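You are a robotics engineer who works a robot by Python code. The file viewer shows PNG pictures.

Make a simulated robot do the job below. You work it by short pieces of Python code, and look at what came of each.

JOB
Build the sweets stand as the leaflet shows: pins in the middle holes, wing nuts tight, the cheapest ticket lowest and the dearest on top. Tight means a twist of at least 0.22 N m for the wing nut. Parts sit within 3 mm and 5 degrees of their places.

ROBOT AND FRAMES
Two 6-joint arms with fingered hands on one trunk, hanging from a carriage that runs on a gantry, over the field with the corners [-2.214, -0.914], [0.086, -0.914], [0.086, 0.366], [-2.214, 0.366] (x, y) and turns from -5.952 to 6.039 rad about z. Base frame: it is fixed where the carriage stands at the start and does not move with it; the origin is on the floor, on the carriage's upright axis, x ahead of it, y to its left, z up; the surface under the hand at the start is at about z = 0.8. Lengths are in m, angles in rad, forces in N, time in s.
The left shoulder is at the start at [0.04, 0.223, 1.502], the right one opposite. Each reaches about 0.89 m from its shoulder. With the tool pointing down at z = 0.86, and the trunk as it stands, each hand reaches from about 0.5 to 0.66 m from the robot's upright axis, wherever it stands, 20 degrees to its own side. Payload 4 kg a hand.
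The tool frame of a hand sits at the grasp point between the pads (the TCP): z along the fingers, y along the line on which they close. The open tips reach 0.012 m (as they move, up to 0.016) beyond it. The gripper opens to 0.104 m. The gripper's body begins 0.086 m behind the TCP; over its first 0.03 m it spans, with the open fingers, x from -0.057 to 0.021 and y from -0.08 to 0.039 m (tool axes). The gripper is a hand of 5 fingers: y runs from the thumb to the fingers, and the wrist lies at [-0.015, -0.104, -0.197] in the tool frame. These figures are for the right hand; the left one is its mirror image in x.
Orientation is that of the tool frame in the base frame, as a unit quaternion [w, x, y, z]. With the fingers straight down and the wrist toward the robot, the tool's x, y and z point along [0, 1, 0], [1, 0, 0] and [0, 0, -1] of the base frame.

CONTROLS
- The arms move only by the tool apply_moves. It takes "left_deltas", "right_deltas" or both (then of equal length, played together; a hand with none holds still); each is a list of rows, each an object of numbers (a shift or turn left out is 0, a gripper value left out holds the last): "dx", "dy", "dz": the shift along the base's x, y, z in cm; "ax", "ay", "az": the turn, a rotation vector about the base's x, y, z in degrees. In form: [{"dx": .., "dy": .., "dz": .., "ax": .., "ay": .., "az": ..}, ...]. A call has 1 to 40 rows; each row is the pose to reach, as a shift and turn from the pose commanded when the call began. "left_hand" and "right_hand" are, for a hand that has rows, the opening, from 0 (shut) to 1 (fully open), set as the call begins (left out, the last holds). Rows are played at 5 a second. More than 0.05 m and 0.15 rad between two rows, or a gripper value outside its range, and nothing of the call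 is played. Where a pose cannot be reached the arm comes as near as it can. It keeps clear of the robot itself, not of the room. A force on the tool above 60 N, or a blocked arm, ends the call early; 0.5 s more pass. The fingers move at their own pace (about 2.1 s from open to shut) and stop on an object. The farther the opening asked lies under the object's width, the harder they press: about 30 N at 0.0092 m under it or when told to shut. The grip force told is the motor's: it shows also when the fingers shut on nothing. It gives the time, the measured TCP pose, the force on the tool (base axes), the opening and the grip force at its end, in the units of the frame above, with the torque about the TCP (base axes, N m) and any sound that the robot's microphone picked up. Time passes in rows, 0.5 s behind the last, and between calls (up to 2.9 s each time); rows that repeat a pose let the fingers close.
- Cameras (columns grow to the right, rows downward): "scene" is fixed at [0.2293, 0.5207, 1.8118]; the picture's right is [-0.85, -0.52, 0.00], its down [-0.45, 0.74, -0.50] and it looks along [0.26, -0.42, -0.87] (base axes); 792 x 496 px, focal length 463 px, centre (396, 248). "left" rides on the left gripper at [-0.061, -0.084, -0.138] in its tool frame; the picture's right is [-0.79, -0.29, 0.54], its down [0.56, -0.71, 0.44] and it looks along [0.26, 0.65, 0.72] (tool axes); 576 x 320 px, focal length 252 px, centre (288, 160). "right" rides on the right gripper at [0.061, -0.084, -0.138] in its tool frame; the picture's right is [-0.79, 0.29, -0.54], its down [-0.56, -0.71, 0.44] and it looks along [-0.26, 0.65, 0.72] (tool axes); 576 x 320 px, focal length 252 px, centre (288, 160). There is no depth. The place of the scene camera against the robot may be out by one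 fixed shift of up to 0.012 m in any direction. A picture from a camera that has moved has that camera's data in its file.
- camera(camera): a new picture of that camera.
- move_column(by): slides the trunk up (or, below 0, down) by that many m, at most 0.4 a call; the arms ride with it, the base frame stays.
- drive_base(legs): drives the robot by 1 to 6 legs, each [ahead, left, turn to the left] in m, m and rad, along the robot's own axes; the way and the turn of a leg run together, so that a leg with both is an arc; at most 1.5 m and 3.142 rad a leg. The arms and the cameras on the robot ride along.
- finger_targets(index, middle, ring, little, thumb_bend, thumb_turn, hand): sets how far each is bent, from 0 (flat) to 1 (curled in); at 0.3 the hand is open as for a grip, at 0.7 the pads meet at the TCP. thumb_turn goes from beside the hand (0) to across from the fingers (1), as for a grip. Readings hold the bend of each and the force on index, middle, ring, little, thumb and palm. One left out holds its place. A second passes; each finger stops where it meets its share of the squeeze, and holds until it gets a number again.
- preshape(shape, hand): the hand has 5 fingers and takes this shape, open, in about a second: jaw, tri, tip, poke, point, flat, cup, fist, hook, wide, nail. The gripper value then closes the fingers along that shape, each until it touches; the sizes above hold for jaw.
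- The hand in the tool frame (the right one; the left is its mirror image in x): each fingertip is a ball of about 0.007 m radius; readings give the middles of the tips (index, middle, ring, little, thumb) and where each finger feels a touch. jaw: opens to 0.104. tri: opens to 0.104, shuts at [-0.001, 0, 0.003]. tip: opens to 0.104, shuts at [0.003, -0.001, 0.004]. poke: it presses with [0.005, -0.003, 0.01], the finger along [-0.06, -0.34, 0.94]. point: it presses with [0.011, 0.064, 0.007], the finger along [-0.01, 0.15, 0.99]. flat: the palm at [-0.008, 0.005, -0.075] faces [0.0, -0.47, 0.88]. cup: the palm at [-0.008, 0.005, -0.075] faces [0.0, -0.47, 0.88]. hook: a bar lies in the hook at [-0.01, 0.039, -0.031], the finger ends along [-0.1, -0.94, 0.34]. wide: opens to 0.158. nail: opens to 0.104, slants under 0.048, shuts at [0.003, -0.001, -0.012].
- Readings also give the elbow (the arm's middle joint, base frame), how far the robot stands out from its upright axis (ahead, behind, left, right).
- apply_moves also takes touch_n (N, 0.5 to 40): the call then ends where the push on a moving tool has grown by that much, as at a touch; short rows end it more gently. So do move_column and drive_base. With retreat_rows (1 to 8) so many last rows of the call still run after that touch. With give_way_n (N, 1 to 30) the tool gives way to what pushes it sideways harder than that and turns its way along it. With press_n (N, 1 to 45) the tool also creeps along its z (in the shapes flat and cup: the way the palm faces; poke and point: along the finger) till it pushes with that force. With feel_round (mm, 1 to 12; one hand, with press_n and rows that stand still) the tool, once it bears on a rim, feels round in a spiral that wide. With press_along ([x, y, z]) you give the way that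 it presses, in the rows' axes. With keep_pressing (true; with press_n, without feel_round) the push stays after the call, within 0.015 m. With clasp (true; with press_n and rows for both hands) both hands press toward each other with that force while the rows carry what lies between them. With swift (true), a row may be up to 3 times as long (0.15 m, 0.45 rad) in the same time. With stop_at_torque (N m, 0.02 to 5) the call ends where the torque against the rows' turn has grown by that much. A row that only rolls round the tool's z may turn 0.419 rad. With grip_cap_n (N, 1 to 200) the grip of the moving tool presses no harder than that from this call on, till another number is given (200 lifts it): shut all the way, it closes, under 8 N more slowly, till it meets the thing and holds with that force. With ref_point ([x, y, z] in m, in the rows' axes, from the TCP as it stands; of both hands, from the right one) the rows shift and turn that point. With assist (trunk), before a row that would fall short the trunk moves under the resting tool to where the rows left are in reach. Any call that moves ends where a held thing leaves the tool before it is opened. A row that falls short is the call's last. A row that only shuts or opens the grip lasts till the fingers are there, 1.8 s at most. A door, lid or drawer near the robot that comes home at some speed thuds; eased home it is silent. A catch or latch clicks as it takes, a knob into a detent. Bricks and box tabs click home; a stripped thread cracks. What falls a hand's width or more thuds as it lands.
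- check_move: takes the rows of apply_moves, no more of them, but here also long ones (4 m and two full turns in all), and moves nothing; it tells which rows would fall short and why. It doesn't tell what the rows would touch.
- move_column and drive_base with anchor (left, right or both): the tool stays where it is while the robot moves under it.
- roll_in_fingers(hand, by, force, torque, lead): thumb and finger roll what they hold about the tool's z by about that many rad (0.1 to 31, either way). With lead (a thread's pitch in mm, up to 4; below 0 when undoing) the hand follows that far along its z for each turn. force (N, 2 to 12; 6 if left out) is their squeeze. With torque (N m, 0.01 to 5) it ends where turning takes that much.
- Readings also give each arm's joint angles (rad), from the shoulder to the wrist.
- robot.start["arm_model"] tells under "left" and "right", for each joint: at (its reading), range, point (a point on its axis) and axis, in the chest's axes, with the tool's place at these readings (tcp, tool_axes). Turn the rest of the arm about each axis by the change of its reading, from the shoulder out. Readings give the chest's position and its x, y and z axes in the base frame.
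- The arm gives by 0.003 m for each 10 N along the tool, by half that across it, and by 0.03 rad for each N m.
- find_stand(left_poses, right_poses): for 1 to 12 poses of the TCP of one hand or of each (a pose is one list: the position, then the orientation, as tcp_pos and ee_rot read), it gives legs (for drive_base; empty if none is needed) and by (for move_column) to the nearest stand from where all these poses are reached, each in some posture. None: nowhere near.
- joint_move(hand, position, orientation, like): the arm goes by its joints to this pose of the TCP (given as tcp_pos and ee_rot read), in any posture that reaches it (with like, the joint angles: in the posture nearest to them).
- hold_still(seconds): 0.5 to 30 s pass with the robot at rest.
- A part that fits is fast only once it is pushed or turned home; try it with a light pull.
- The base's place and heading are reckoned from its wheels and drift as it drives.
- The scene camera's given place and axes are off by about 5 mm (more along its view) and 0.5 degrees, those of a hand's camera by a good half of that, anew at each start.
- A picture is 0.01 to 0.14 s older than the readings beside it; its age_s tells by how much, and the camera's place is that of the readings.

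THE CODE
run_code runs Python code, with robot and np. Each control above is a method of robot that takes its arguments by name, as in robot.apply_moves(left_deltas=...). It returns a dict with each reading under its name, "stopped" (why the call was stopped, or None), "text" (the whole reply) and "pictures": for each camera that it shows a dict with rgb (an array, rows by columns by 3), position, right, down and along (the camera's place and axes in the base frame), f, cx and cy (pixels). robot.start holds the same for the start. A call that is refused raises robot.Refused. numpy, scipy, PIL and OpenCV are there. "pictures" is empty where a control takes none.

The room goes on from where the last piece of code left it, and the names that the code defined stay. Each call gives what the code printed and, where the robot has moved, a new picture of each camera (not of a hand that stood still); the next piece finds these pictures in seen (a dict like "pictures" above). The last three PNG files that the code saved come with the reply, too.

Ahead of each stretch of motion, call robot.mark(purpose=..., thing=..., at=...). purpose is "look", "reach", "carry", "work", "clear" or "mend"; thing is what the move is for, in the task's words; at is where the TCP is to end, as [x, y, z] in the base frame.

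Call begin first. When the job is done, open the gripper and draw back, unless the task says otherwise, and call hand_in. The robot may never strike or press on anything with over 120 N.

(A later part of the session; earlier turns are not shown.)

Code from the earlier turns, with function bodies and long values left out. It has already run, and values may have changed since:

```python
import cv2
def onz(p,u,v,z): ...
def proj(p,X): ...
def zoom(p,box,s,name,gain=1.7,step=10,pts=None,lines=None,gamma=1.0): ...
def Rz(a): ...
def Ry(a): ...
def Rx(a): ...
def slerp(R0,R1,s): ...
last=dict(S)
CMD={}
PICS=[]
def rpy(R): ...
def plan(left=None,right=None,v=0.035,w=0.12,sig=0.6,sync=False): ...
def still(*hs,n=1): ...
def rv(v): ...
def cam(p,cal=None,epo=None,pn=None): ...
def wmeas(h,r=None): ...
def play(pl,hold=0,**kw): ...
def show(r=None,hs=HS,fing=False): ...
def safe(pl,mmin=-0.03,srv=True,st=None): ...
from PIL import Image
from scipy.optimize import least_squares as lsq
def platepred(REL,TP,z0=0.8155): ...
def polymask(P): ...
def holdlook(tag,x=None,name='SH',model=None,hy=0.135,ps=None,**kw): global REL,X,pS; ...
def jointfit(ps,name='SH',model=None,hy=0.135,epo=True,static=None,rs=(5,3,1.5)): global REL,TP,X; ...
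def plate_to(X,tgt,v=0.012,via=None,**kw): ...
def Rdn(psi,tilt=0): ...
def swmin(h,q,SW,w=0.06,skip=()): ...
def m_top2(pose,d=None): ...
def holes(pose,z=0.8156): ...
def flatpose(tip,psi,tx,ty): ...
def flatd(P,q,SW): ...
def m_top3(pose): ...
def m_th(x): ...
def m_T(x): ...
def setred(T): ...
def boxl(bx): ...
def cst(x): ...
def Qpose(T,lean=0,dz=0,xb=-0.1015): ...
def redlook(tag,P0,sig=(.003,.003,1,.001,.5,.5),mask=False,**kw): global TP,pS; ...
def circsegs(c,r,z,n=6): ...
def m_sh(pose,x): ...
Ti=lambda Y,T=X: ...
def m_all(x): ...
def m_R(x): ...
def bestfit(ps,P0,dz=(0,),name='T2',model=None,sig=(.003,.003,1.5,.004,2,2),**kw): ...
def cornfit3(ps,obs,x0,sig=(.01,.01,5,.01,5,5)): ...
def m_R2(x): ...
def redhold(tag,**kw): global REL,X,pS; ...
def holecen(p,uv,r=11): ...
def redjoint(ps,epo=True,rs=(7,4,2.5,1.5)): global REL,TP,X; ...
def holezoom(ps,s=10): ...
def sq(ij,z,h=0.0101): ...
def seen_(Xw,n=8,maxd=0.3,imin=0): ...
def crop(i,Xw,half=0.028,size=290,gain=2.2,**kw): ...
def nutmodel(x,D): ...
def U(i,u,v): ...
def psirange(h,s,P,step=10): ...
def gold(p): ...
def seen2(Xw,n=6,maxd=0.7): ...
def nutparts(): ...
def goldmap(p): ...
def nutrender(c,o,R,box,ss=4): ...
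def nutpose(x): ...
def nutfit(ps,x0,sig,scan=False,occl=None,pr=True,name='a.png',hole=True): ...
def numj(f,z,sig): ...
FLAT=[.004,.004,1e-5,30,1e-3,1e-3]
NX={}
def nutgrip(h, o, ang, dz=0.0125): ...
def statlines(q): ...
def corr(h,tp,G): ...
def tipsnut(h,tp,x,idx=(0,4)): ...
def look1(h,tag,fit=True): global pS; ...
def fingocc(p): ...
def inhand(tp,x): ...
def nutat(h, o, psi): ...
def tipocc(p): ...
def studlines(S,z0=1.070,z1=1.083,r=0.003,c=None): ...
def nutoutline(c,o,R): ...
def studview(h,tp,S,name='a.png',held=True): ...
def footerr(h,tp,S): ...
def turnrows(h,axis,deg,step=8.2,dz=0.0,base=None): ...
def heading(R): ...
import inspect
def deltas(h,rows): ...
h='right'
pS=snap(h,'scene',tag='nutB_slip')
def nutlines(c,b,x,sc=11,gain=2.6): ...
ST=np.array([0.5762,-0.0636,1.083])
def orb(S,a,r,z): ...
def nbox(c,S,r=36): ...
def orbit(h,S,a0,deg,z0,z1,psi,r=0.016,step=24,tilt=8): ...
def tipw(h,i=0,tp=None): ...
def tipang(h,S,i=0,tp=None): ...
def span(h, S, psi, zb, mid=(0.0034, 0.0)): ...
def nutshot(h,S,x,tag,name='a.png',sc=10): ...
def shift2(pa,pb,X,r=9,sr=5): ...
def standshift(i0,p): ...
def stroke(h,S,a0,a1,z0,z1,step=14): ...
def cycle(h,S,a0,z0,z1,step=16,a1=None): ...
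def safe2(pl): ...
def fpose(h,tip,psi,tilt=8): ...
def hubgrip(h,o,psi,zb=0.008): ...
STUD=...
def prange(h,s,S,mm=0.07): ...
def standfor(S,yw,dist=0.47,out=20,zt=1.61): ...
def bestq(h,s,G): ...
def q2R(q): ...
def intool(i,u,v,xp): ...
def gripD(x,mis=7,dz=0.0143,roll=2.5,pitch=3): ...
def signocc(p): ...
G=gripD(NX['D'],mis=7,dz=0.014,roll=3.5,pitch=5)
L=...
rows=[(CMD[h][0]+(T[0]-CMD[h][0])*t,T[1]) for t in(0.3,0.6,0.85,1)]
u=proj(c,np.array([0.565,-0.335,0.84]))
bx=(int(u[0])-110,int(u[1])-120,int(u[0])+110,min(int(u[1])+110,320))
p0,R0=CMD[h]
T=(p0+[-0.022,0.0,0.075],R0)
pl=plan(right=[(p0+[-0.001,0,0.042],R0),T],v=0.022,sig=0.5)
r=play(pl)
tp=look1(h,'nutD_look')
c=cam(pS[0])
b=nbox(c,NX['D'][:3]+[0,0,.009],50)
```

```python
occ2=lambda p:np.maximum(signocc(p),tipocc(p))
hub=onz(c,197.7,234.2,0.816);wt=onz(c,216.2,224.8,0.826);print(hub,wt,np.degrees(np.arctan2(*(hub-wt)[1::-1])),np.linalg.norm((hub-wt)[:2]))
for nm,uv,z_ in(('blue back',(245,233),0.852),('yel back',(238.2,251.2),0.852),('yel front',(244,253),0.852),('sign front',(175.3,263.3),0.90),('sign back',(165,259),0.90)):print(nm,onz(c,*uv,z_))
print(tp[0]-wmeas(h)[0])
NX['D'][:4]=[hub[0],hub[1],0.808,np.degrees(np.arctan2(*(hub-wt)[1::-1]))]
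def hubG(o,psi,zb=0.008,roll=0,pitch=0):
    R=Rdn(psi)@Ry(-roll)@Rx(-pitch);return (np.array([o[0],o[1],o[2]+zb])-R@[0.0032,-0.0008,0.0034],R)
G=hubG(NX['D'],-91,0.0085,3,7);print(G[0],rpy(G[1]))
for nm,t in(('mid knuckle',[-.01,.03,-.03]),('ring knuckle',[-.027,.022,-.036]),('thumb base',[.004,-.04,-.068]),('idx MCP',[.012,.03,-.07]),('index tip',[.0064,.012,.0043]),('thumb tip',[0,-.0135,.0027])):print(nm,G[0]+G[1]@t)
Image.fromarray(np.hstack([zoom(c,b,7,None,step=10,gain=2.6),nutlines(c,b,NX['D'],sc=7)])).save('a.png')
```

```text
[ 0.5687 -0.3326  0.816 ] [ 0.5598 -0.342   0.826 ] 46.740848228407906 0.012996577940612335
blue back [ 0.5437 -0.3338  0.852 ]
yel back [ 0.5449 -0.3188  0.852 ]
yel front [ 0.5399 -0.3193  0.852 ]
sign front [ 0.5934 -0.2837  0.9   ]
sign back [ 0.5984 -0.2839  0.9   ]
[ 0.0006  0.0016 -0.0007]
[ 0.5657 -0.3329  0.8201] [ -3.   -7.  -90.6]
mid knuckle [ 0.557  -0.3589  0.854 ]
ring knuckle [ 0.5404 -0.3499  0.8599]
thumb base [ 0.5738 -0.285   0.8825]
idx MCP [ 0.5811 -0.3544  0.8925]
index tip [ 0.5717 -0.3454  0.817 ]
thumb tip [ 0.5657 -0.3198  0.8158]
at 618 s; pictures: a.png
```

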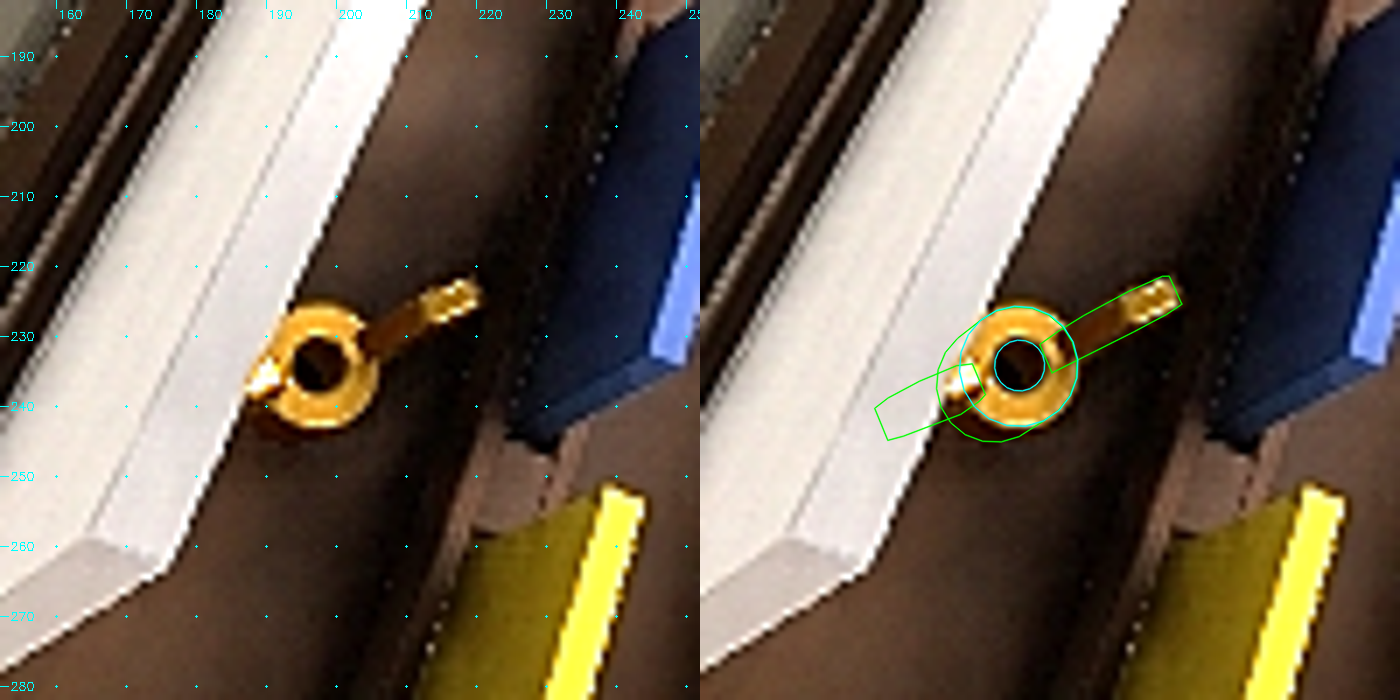

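```python
G=hubG(NX['D'][:3]+[-0.0007,0,0],-92,0.0085,2.5,7)
off=CMD[h][0]-tp[0];print('cmd offset',off)
T=(G[0]+[-0.0008,-0.0008,0.003],G[1])
pl=plan(right=[(T[0]+[-0.002,0,0.055],T[1]),(T[0]+[0,0,0.016],T[1]),(T[0]+[0,0,0.012],T[1])],v=0.022,sig=0.5);safe(pl)
robot.mark(purpose='mend',thing='wing nut',at=list(G[0]))
r=play(pl);show(hs=(h,));print((wmeas(h)[0]-G[0])*1000)
tp=look1(h,'nutD_hov2');c=cam(pS[0]);print((tp[0]-G[0])*1000)
L=[(np.array([x_,y0,z_]),np.array([x_,y1,z_])) for x_,y0,y1,z_ in((0.5449,-0.3188,-0.26,0.852),(0.5399,-0.3188,-0.26,0.852),(0.5437,-0.394,-0.334,0.852),(0.5934,-0.44,-0.2837,0.9),(0.5984,-0.44,-0.2837,0.9))]
u=proj(c,np.array([0.565,-0.335,0.84]));bx=(int(u[0])-110,int(u[1])-120,int(u[0])+110,min(int(u[1])+110,320))
zoom(c,bx,4,'a.png',step=0,gain=2.0,lines=L);
```

```text
cmd offset [0.     0.0004 0.0023]
  right 6 rows m 0.15 |q6| 1.58 dq 0.10 end [ 0.11  0.43  0.    1.07 -0.24 -1.58  2.03]
t 619.8 stopped: None | stand [-0.013  0.023  1.42   0.535]
  right [ 0.562 -0.335  0.833] [ -2.8  -6.9 -91.8] err [-2.2 -1.3 -2.1] [ 0.1  0.3 -0.2] F [-0.1, 0.4, -0.3] T [0.0, 0.0, -0.01] w 0.0215 g 0.1 q [ 0.1   0.43  0.    1.07 -0.24 -1.58  2.03]
   stops so far: 1, the hardest at 65 N
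[-2.9726 -2.1211 12.8916]
[-2.6242 -0.3298 12.3674]
at 620 s; pictures: scene, right, a.png
```

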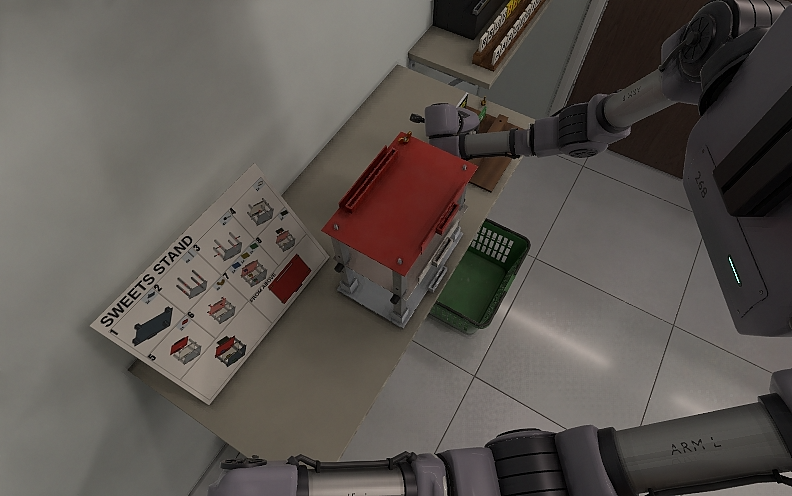

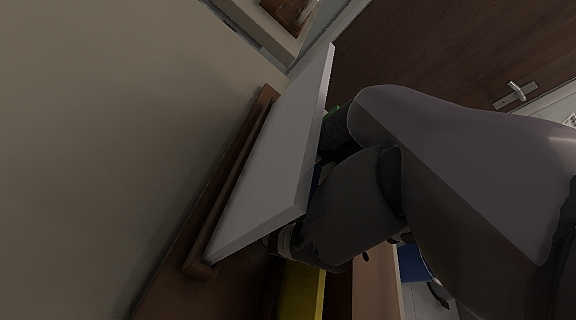

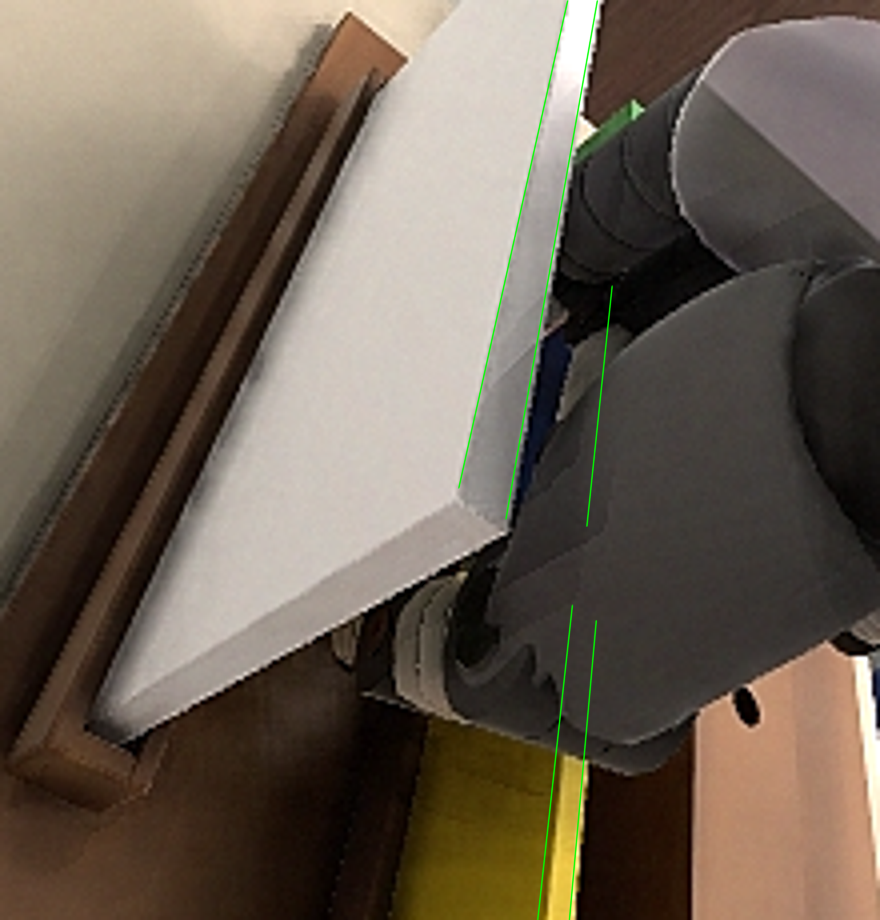

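```python
p0,R0=CMD[h];T=(p0+[0.0022,0.0006,-0.009],R0)
rows=[(p0+[0.0016,0.0004,-0.003],R0),(p0+[0.0022,0.0006,-0.0065],R0),T]
r=play({h:rows},hold=4,press_n=2.5,press_along=[0,0,-1]);show(hs=(h,),fing=True);print(last.get(h+'_touch'),(wmeas(h)[0]-G[0])*1000)
tp=look1(h,'nutD_down2');print((tp[0]-G[0])*1000);print(tipsnut(h,tp,NX['D']))
c=cam(pS[0]);zoom(c,bx,4,'a.png',step=0,gain=2.0,lines=L);
```

```text
t 621.4 stopped: None | stand [-0.013  0.023  1.42   0.535]
  right [ 0.5655 -0.3334  0.8223] [ -2.5  -6.9 -92. ] err [0. 0. 0.] [0. 0. 0.] F [-0.5, 0.5, 2.6] T [0.06, 0.03, -0.01] w 0.0238 g 0.0 q [ 0.13  0.42  0.    1.   -0.26 -1.53  2.04]
    ff [0.0, 0.0, 0.0, 0.0, 2.7, 0.1] tips [[0.0072, 0.018, 0.0035], [-0.0099, -0.0041, -0.0465], [-0.026, -0.0071, -0.055], [-0.0419, -0.0088, -0.0618], [-0.0002, -0.0202, 0.0023]]
   stops so far: 1, the hardest at 65 N
[None, None, None, None, [0.0022, -0.0229, 0.0117]] [ 0.5351 -0.538   2.1916]
[ 1.2671 -0.0943  1.3666]
[[-11.1 -15.8  11.8]
 [ 12.7  14.9   8.8]]
at 621 s; pictures: scene, right, a.png
```

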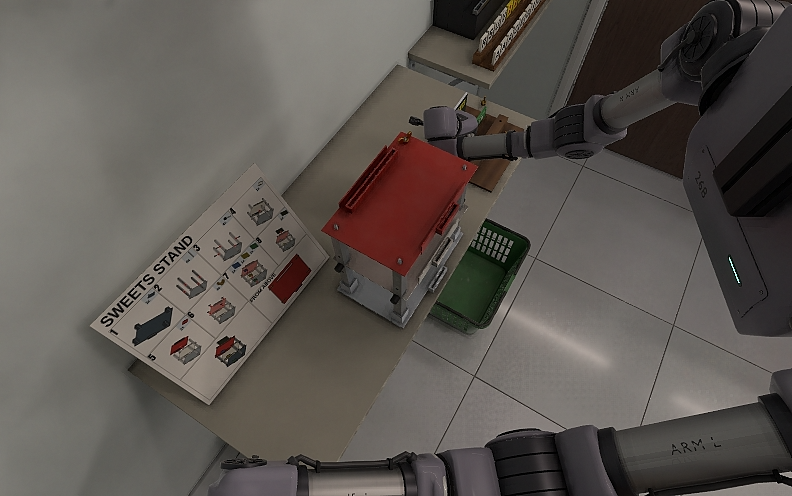

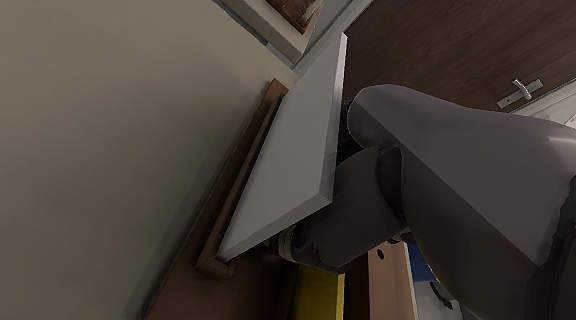

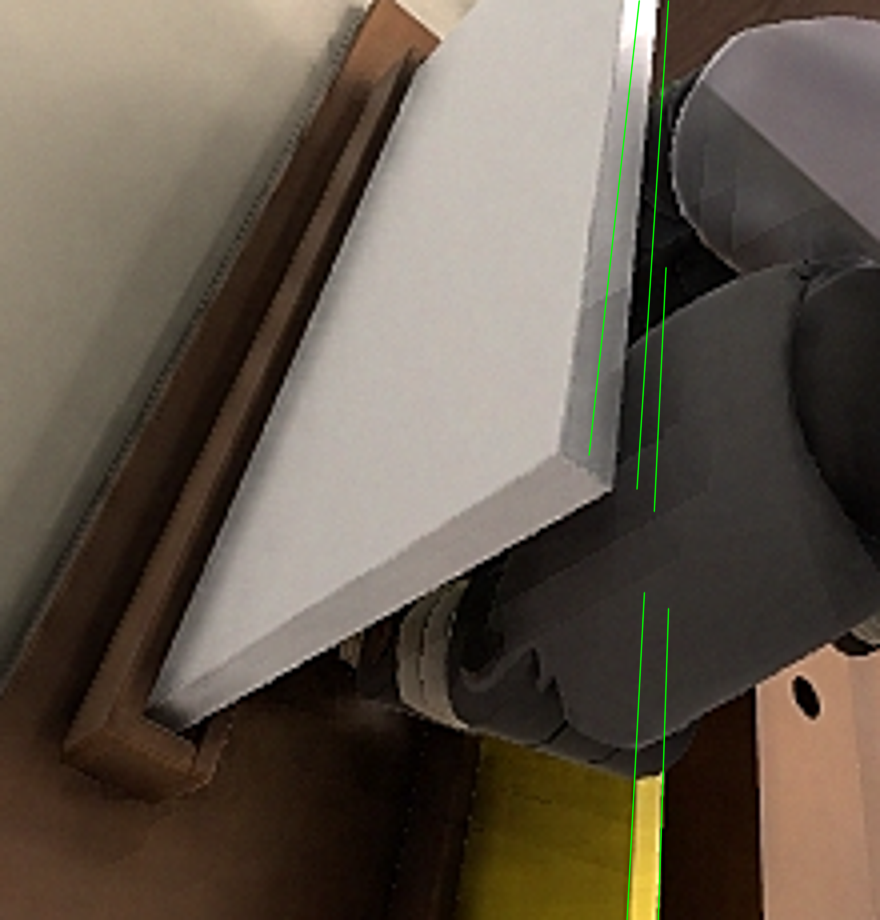

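```python
iL=[p['i'] for p in PICS if p['tag']=='nutD_look' and p['cam']=='right'][0];iH=[p['i'] for p in PICS if p['tag']=='nutD_high' and p['cam']=='right'][0]
ims=[]
for i,X in((iL,[0.545,-0.325,0.82]),(151,[0.545,-0.325,0.82])):
    c_=cam(PICS[i]);u=proj(c_,np.array(X));b_=(int(u[0])-35,int(u[1])-35,int(u[0])+35,int(u[1])+35);print(b_)
    Lw=[(np.array([x_,-0.345,z_]),np.array([x_,-0.31,z_])) for x_,z_ in((0.550,0.818),(0.537,0.818))]
    ims.append(np.vstack([zoom(c_,b_,9,None,step=10,gain=4.0),zoom(c_,b_,9,None,step=0,gain=4.0,lines=Lw)]))
Image.fromarray(np.hstack(ims)).save('a.png')
```

```text
(186, 217, 256, 287)
(202, 93, 272, 163)
at 621 s; pictures: a.png
```

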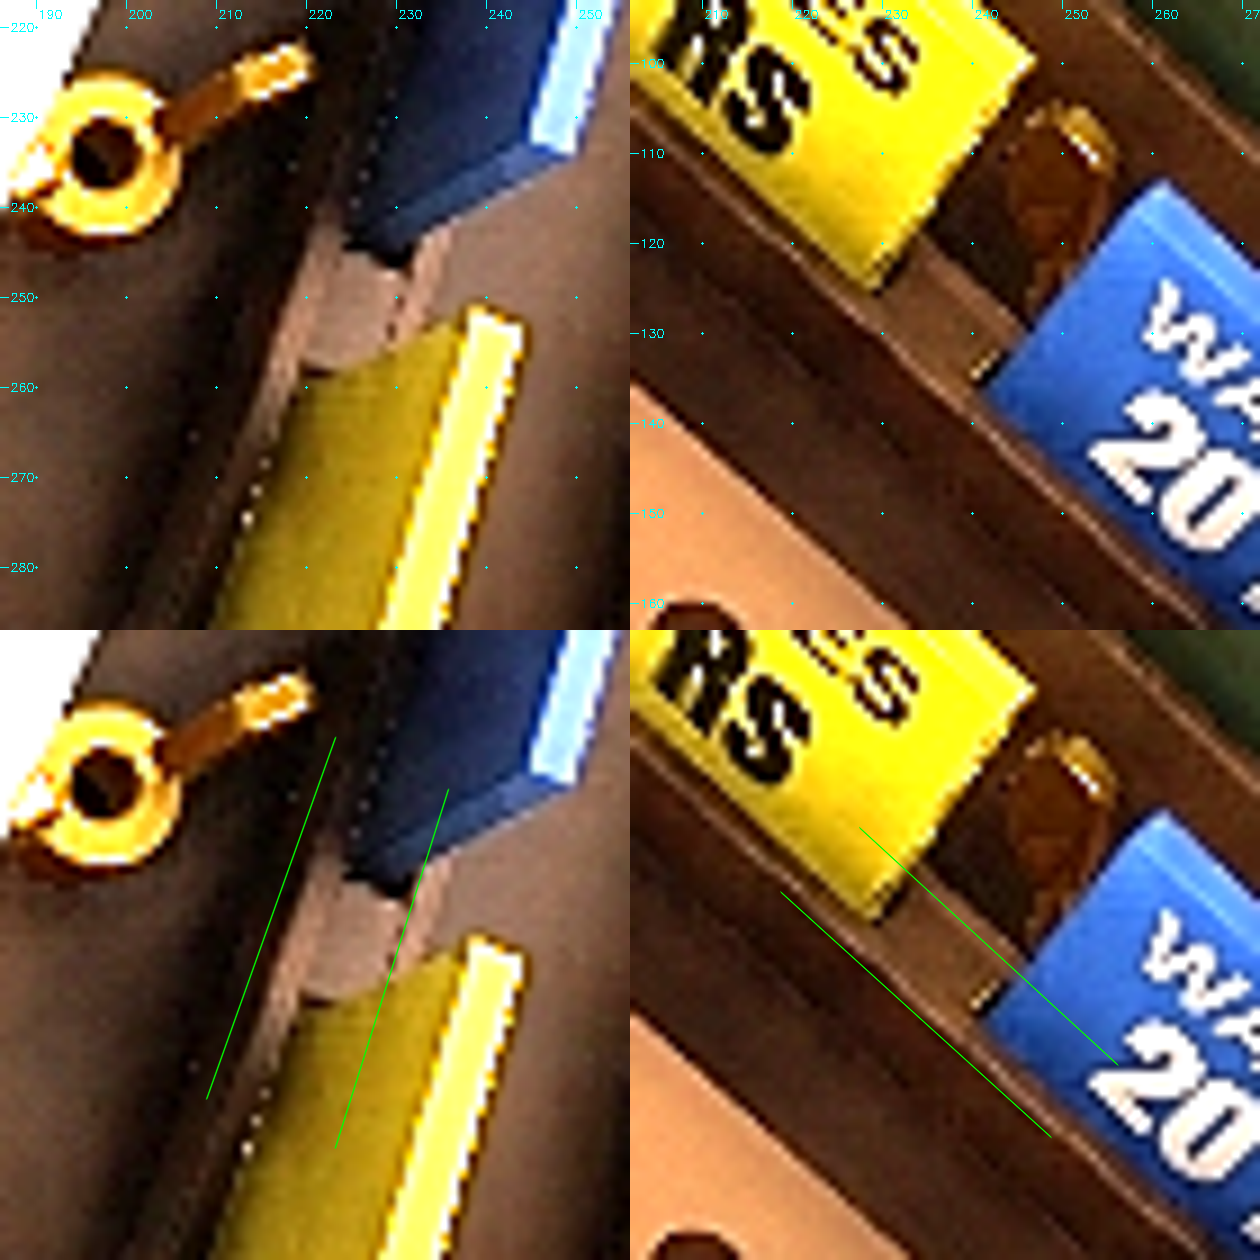

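```python
G=hubG(np.array([0.5583,-0.3354,0.808]),-94,0.014,7,7);print(G[0],rpy(G[1]))
for nm,t in(('mid PIP',[-.01,.03,-.03]),('mid DIP',[-.01,.005,-.031]),('ring knuckle',[-.027,.022,-.036]),('idx MCP',[.012,.03,-.07]),('index tip',[.0072,.018,.0035]),('thumb tip',[0,-.0202,.0023])):print(nm,G[0]+G[1]@t)
p0,R0=CMD[h];T=corr(h,((tp[0]+wmeas(h)[0])/2,tp[1]),G);T=(T[0]+[0.0008,0.0003,0],T[1])
rows=[(p0+[-0.001,0,0.004],slerp(R0,T[1],0.2)),(p0+(T[0]-p0)*[0.55,0.6,1.1],slerp(R0,T[1],0.65)),T]
r=play({h:rows});show(hs=(h,),fing=True);print(last.get(h+'_touch'),(wmeas(h)[0]-G[0])*1000)
tp=look1(h,'nutD_down3');print((tp[0]-G[0])*1000);print(tipsnut(h,tp,NX['D']))
c=cam(pS[0]);zoom(c,bx,4,'a.png',step=0,gain=2.0,lines=L);
```

```text
[ 0.5555 -0.3356  0.8258] [ -7.1  -6.9 -93.1]
mid PIP [ 0.5479 -0.3612  0.8602]
mid DIP [ 0.5494 -0.3363  0.8582]
ring knuckle [ 0.5322 -0.3515  0.8673]
idx MCP [ 0.5748 -0.3582  0.897 ]
index tip [ 0.5612 -0.3543  0.8237]
thumb tip [ 0.5563 -0.3158  0.8211]
t 622.4 stopped: None | stand [-0.013  0.023  1.42   0.535]
  right [ 0.5556 -0.3356  0.8263] [ -7.   -7.3 -92.5] err [-0.4 -0.1  0.1] [-0.3  0.   0.7] F [1.5, -0.2, -0.1] T [0.04, 0.01, -0.06] w 0.0239 g 0.0 q [ 0.15  0.42  0.    0.99 -0.23 -1.6   1.99]
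    ff [0.0, 0.0, 0.0, 0.0, 0.7, 0.0] tips [[0.0072, 0.018, 0.0035], [-0.0099, -0.0041, -0.0465], [-0.026, -0.0071, -0.055], [-0.0419, -0.0088, -0.0618], [-0.0002, -0.0202, 0.0023]]
   stops so far: 1, the hardest at 65 N
[None, None, None, None, [-0.0056, -0.0199, 0.0069]] [ 0.0405 -0.035   0.4637]
[ 0.0788  1.0065 -0.1462]
[[-20.   -8.9  15.6]
 [  4.2  21.4  12.9]]
at 623 s; pictures: scene, right, a.png
```

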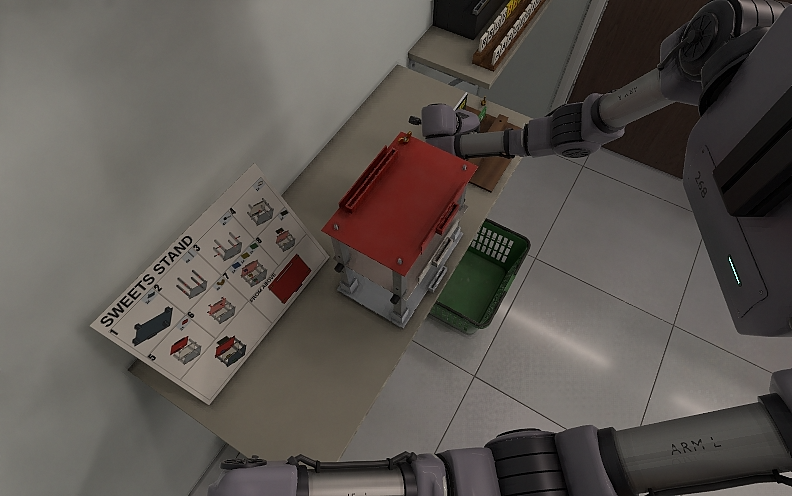

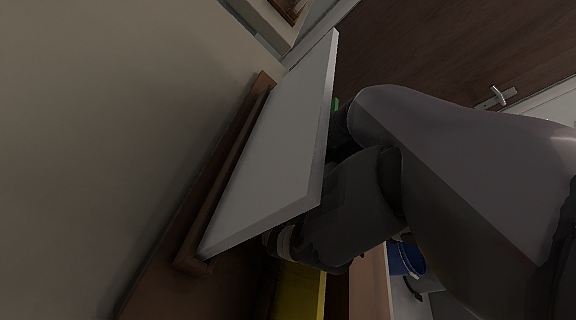

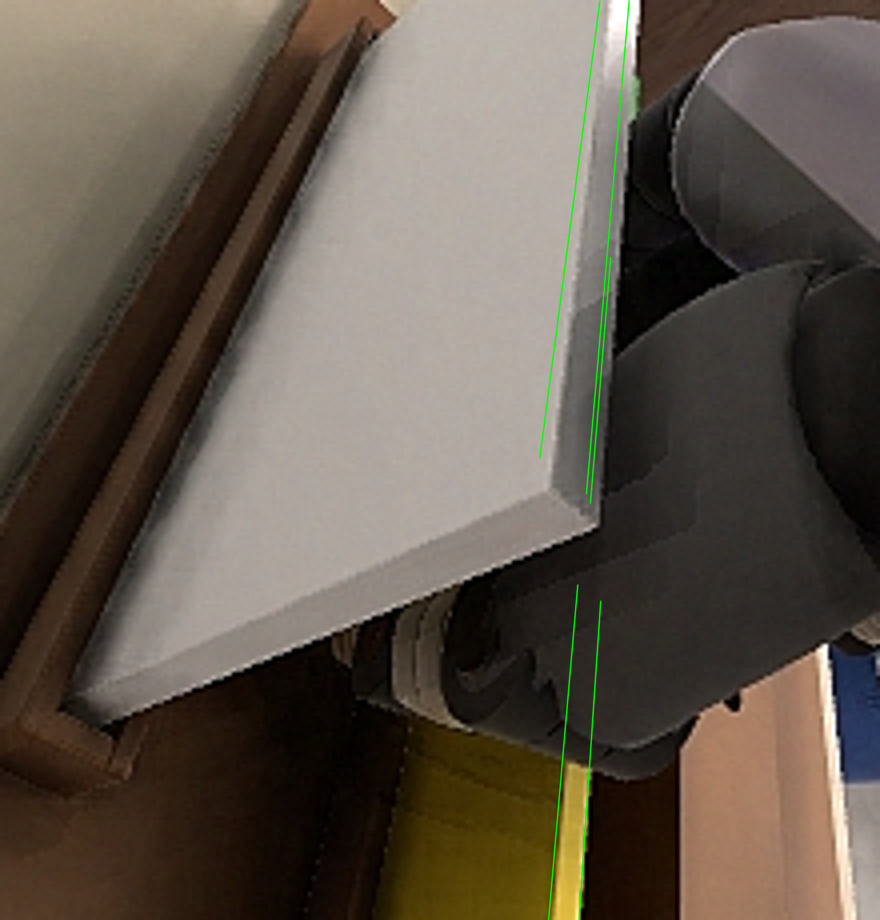

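```python
r=play({h:[(CMD[h][0]+[0.0007,-0.0006,0.0003],CMD[h][1])]});print(last[h+'_finger forces'],(wmeas(h)[0]-G[0])*1000)
r=play(still(h,n=5),right_hand=0.0,grip_cap_n=8);show(hs=(h,),fing=True);print(last.get(h+'_touch'))
```

```text
[0.1, 0.0, 0.0, 0.1, 0.9, 0.0] [-0.2595 -0.0335 -1.0363]
t 625.8 stopped: None | stand [-0.012  0.023  1.42   0.535]
  right [ 0.5566 -0.3365  0.8262] [ -7.   -7.3 -92.6] err [-0.1 -0.4 -0.3] [-0.3 -0.   0.6] F [2.4, -0.6, 0.3] T [0.04, -0.02, -0.03] w 0.0 g 7.1 q [ 0.15  0.42  0.    0.98 -0.23 -1.59  2.  ]
    ff [9.6, 0.0, 0.0, 0.0, 11.8, 0.0] tips [[0.0067, 0.0019, 0.0035], [-0.0094, -0.004, -0.0551], [-0.0263, -0.0066, -0.062], [-0.042, -0.0089, -0.0681], [-0.0006, -0.0102, 0.0036]]
   stops so far: 1, the hardest at 65 N
[[0.0026, -0.0021, 0.0036], None, None, None, [0.0007, -0.0061, 0.0037]]
at 626 s; pictures: scene, right
```

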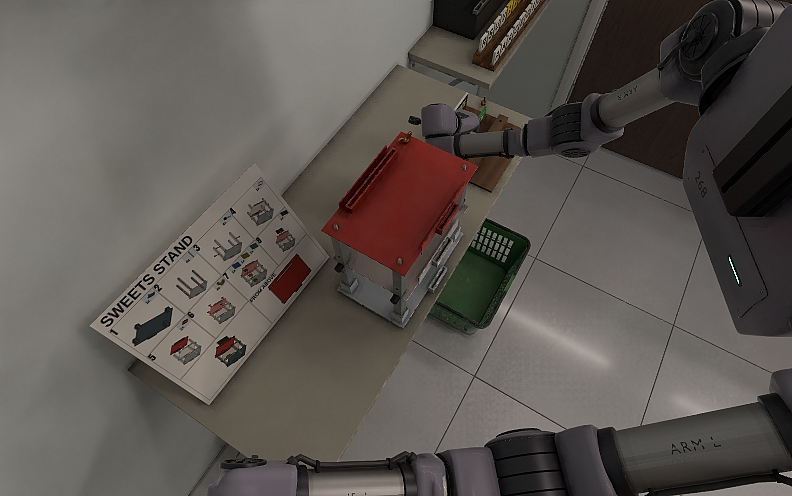

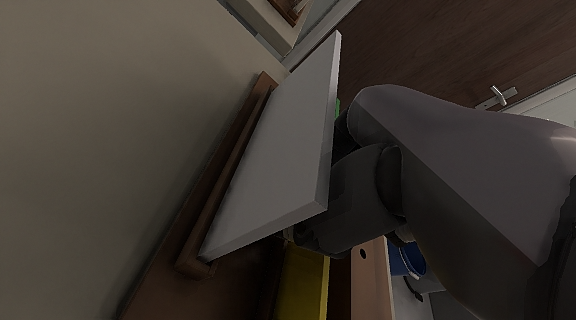

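```python
p0,R0=CMD[h]
rows=[(p0+[dx,0,dz],R0) for dx,dz in((.0007,.003),(.0015,.010),(.0015,.020),(.001,.035),(0,.055),(-.002,.078),(-.006,.098),(-.009,.110))]
robot.mark(purpose='carry',thing='wing nut',at=list(STUD['FL']+[0,0,0.01]))
r=play({h:rows});show(hs=(h,),fing=True);print(last.get(h+'_touch'))
tp=look1(h,'nutD_up');c=cam(pS[0]);b=nbox(c,tp[0]+tp[1]@[0.01,-0.007,0.006],40)
zoom(c,b,11,'a.png',step=10,gain=2.6);
```

```text
t 627.9 stopped: None | stand [-0.013  0.023  1.42   0.535]
  right [ 0.5471 -0.337   0.9347] [ -7.   -7.3 -92.5] err [-0.6 -0.9 -1.8] [-0.3  0.   0.7] F [-0.6, 0.8, 0.0] T [0.0, -0.04, 0.01] w 0.0 g 3.9 q [ 0.    0.57  0.    1.48 -0.07 -1.96  1.96]
    ff [5.2, 0.1, 0.0, 0.1, 5.3, 0.0] tips [[0.0063, 0.003, 0.0038], [-0.01, -0.0034, -0.0543], [-0.0272, -0.0061, -0.0628], [-0.042, -0.0089, -0.0681], [0.0002, -0.0097, 0.0031]]
   stops so far: 1, the hardest at 65 N
[[0.004, -0.0018, 0.0043], None, None, None, [0.0024, -0.0053, 0.0044]]
at 628 s; pictures: scene, right, a.png
```

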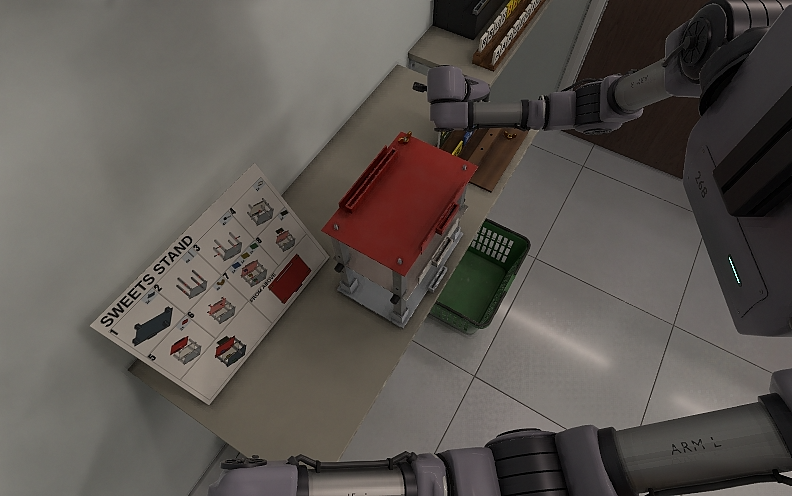

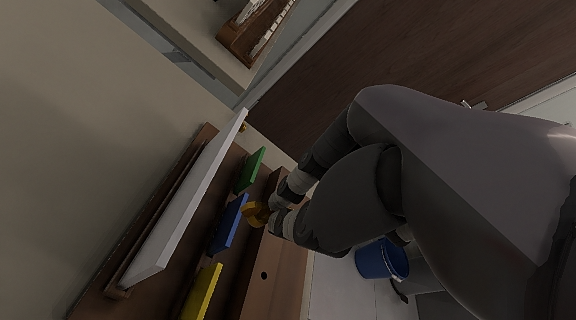

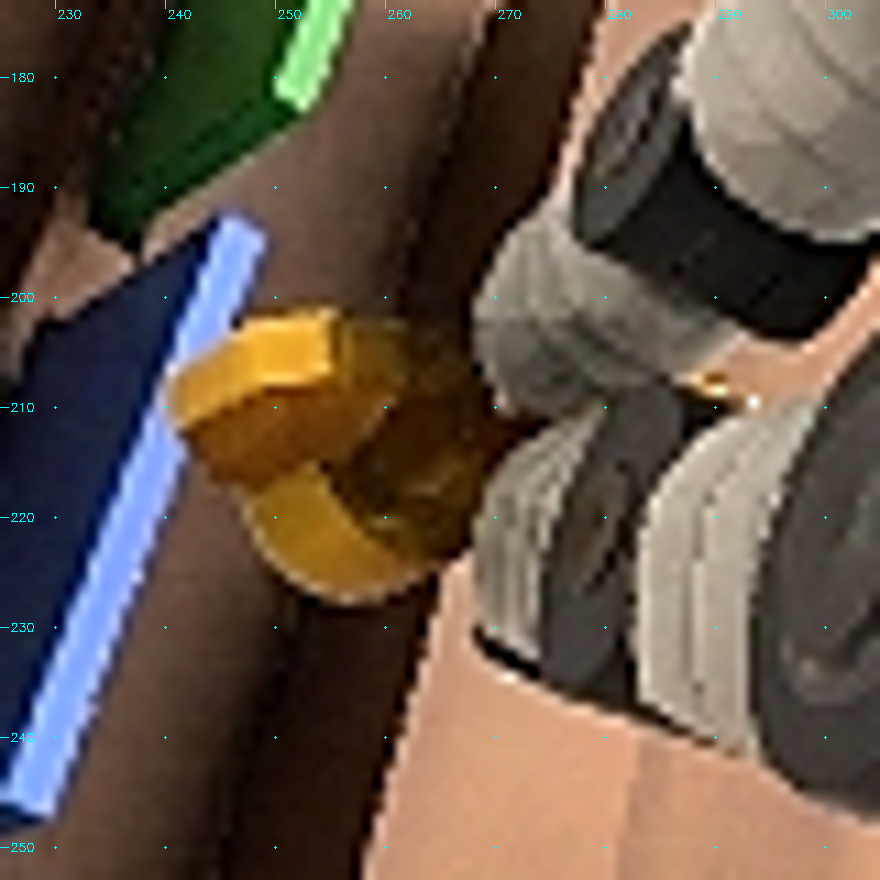

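```python
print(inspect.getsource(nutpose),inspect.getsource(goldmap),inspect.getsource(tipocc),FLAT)
def wingpose(tp,ft,s,hh,tilt,side=1):
    # nut held by the flat of one wing: s along the wing, hh height of the pinch, tilt about the pinch line
    a,b_=np.array(ft[0]),np.array(ft[4]);n=(a-b_)/np.linalg.norm(a-b_);m=(a+b_)/2
    up=np.array([0,0,-1.]);up-=n*(up@n);up/=np.linalg.norm(up);ex=np.cross(n,up)
    Rn=rv(n*np.radians(tilt))@np.c_[ex,n,up]
    sg=-np.sign(ex[0])*side;o=m-Rn@[sg*s,0,hh];return tp[0]+tp[1]@o,tp[1]@Rn
def tox(o,R):
    a=np.degrees(np.arctan2(R[1,0],R[0,0]));s=lsq(lambda y:(nutpose([*o,*y])[1]-R).ravel(),[a,0,0]);return np.r_[o,s.x]
ft=last[h+'_fingertips'];res=[]
for t0 in(-15,0,15):
    x0=tox(*wingpose(tp,ft,0.011,0.014,t0));x,im=nutfit(pS[:1],x0,[.002,.002,.002,8,.2,.2],occl=tipocc,name=None);res.append(im);print(np.round(x0,3),'tips',tipsnut(h,tp,x).tolist(),'axis',np.round(nutpose(x)[1][:,2],3))
Image.fromarray(np.hstack(res)).save('a.png')
```

```text
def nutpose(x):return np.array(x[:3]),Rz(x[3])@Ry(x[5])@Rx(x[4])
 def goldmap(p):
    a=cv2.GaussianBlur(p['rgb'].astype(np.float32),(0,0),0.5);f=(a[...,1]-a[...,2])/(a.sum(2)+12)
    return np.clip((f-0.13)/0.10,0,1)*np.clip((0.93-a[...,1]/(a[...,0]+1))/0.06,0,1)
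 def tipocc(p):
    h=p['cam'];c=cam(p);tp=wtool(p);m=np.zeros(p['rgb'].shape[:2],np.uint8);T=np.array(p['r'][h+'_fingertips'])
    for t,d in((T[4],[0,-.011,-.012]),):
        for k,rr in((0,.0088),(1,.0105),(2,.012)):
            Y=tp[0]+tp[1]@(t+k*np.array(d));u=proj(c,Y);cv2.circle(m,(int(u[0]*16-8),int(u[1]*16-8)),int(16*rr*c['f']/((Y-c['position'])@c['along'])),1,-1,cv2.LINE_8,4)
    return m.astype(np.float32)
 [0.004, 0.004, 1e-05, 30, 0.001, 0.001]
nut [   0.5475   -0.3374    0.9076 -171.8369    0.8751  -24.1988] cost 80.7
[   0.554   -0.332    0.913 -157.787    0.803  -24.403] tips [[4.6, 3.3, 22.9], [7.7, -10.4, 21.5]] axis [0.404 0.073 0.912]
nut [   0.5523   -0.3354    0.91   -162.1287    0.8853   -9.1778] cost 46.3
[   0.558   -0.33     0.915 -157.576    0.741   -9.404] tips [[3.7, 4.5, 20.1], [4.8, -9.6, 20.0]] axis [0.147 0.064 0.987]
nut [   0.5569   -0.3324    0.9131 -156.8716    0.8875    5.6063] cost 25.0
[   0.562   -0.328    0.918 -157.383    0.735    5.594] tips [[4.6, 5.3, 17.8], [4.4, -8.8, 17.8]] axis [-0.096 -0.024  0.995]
at 628 s; pictures: a.png
```

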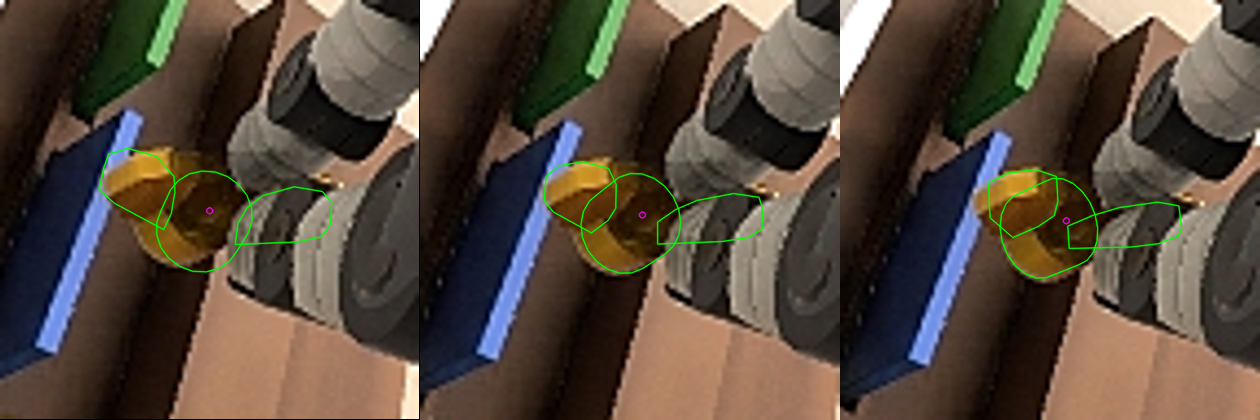

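```python
def heldfit(p,tp,ft,y0=(0.011,0.014,0,0,0,0),name='a.png',side=1,pr=True):
    c=cam(p);sig=np.array([.002,.002,12,.0006,5,4]);y0=np.array(y0,float)
    def pose(y):
        o,R=wingpose(tp,ft,y[0],y[1],y[2],side);m=tp[0]+tp[1]@((np.array(ft[0])+np.array(ft[4]))/2)
        R2=R@Rz(y[4])@Rx(y[5]);return m+R2@(R.T@(o-m))+R2[:,1]*y[3],R2
    o,R=pose(y0);u=proj(c,o+R@[0,0,.009]);box=np.array([int(u[0])-36,int(u[1])-30,int(u[0])+40,int(u[1])+30])
    g=goldmap(p)[box[1]:box[3],box[0]:box[2]];rgb=p['rgb'][box[1]:box[3],box[0]:box[2]].astype(float)
    m=np.zeros(p['rgb'].shape[:2],np.uint8)
    for t,d,rs_ in((ft[4],[0,-.013,-.010],(.0085,.0105,.012)),(ft[0],[0,.012,-.010],(.0072,.009))):
        for k,rr in enumerate(rs_):
            Y=tp[0]+tp[1]@(np.array(t)+k*np.array(d));uu=proj(c,Y);cv2.circle(m,(int(uu[0]*16-8),int(uu[1]*16-8)),int(16*rr*c['f']/((Y-c['position'])@c['along'])),1,-1,cv2.LINE_8,4)
    w=1-m[box[1]:box[3],box[0]:box[2]]*(g<0.3)
    def res(y,bl):
        d=(nutrender(c,*pose(y),box)-g)*w;return np.r_[(cv2.GaussianBlur(d,(0,0),bl) if bl else d).ravel(),(y-np.array([.011,.014,0,0,0,0]))/sig*1.2]
    y=y0.copy()
    for bl in(2,1,0):
        yy=y.copy();s=lsq(lambda z:res(yy+z*sig,bl),np.zeros(6),jac=lambda z:np.array([(res(yy+(z+e*.15)*sig,bl)-res(yy+(z-e*.15)*sig,bl))/.3 for e in np.eye(6)]).T,max_nfev=12);y=yy+s.x*sig
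    o,R=pose(y);x=tox(o,R)
    if pr:print('held',np.round(y*[1000,1000,1,1000,1,1],1),'+-',np.round(np.sqrt(np.diag(np.linalg.inv(s.jac.T@s.jac)))*sig*[1000,1000,1,1000,1,1],1),'cost %.1f'%s.cost,'axis',np.round(R[:,2],3),'foot in tool',np.round(inhand(tp,x)[0]*1000,1))
    im=nutlines(c,tuple(box),x,sc=10)
    if name:Image.fromarray(np.hstack([zoom(c,tuple(box),10,None,step=0,gain=2.6),im])).save(name)
    return x,im
ims=[]
for t0 in(-12,12):
    x,im=heldfit(pS[0],tp,ft,(0.011,0.014,t0,0,0,0),name=None);ims.append(im)
Image.fromarray(np.hstack(ims)).save('a.png')
```

```text
held [ 7.5 14.7 15.6 -0.3  0.3  6.3] +- [0.9 0.9 1.6 0.4 1.1 1.3] cost 25.4 axis [-0.147  0.071  0.987] foot in tool [13.6 -7.6 15.6]
held [ 7.5 14.8 15.6 -0.3  0.3  6.3] +- [0.9 0.9 1.5 0.4 1.2 1.3] cost 25.4 axis [-0.146  0.071  0.987] foot in tool [13.6 -7.6 15.7]
at 628 s; pictures: a.png
```

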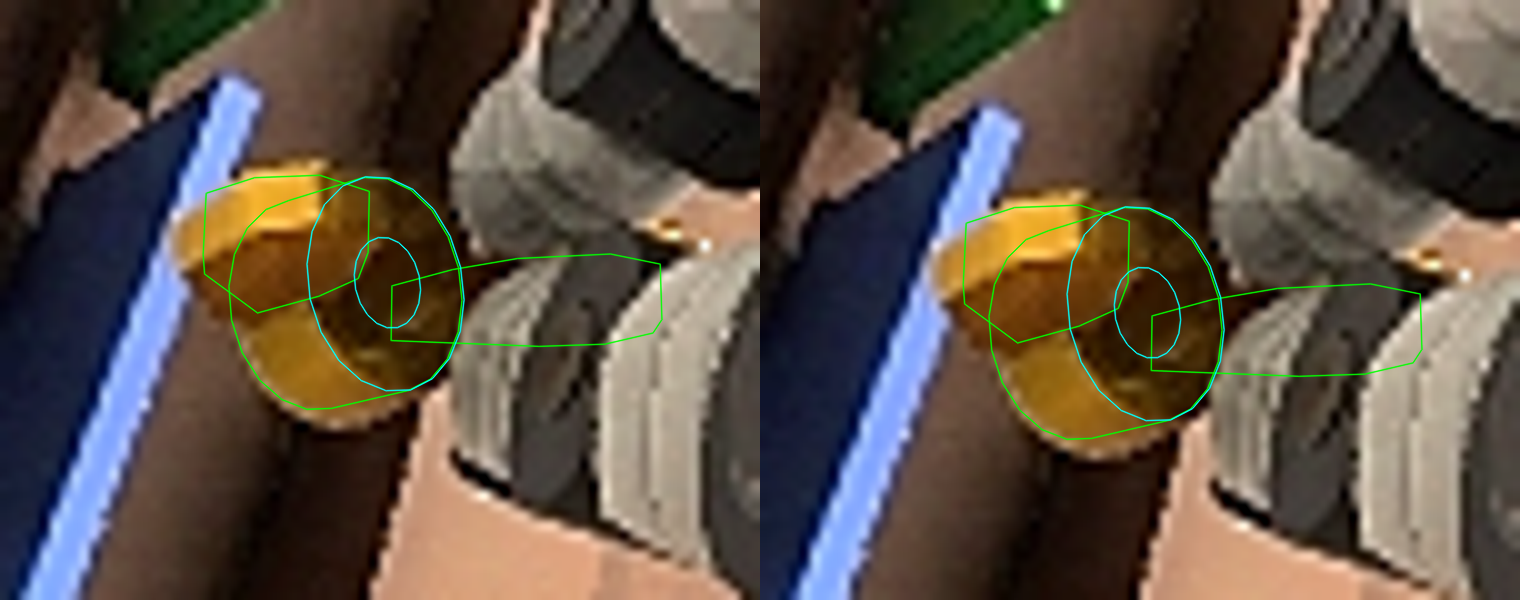

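```python
bb=(236,194,298,234)
im=zoom(c,bb,24,None,step=5,gain=3.2,gamma=0.8);Image.fromarray(im).save('a.png')
cB=cam(PICS[373]);bB=nbox(cB,ST+[0,0,0.003],26);c3=cam(PICS[352]);b3=nbox(c3,NX['B'][:3]+[0,0,0.009],32)
Image.fromarray(np.hstack([zoom(cB,bB,14,None,step=5,gain=3.0,gamma=0.8)[:728,:728],cv2.resize(zoom(c3,b3,12,None,step=5,gain=2.2),(728,728))])).save('b.png');print(PICS[352]['tag'],PICS[352]['cam'])
```

```text
nutB_hov right
at 628 s; pictures: a.png, b.png
```

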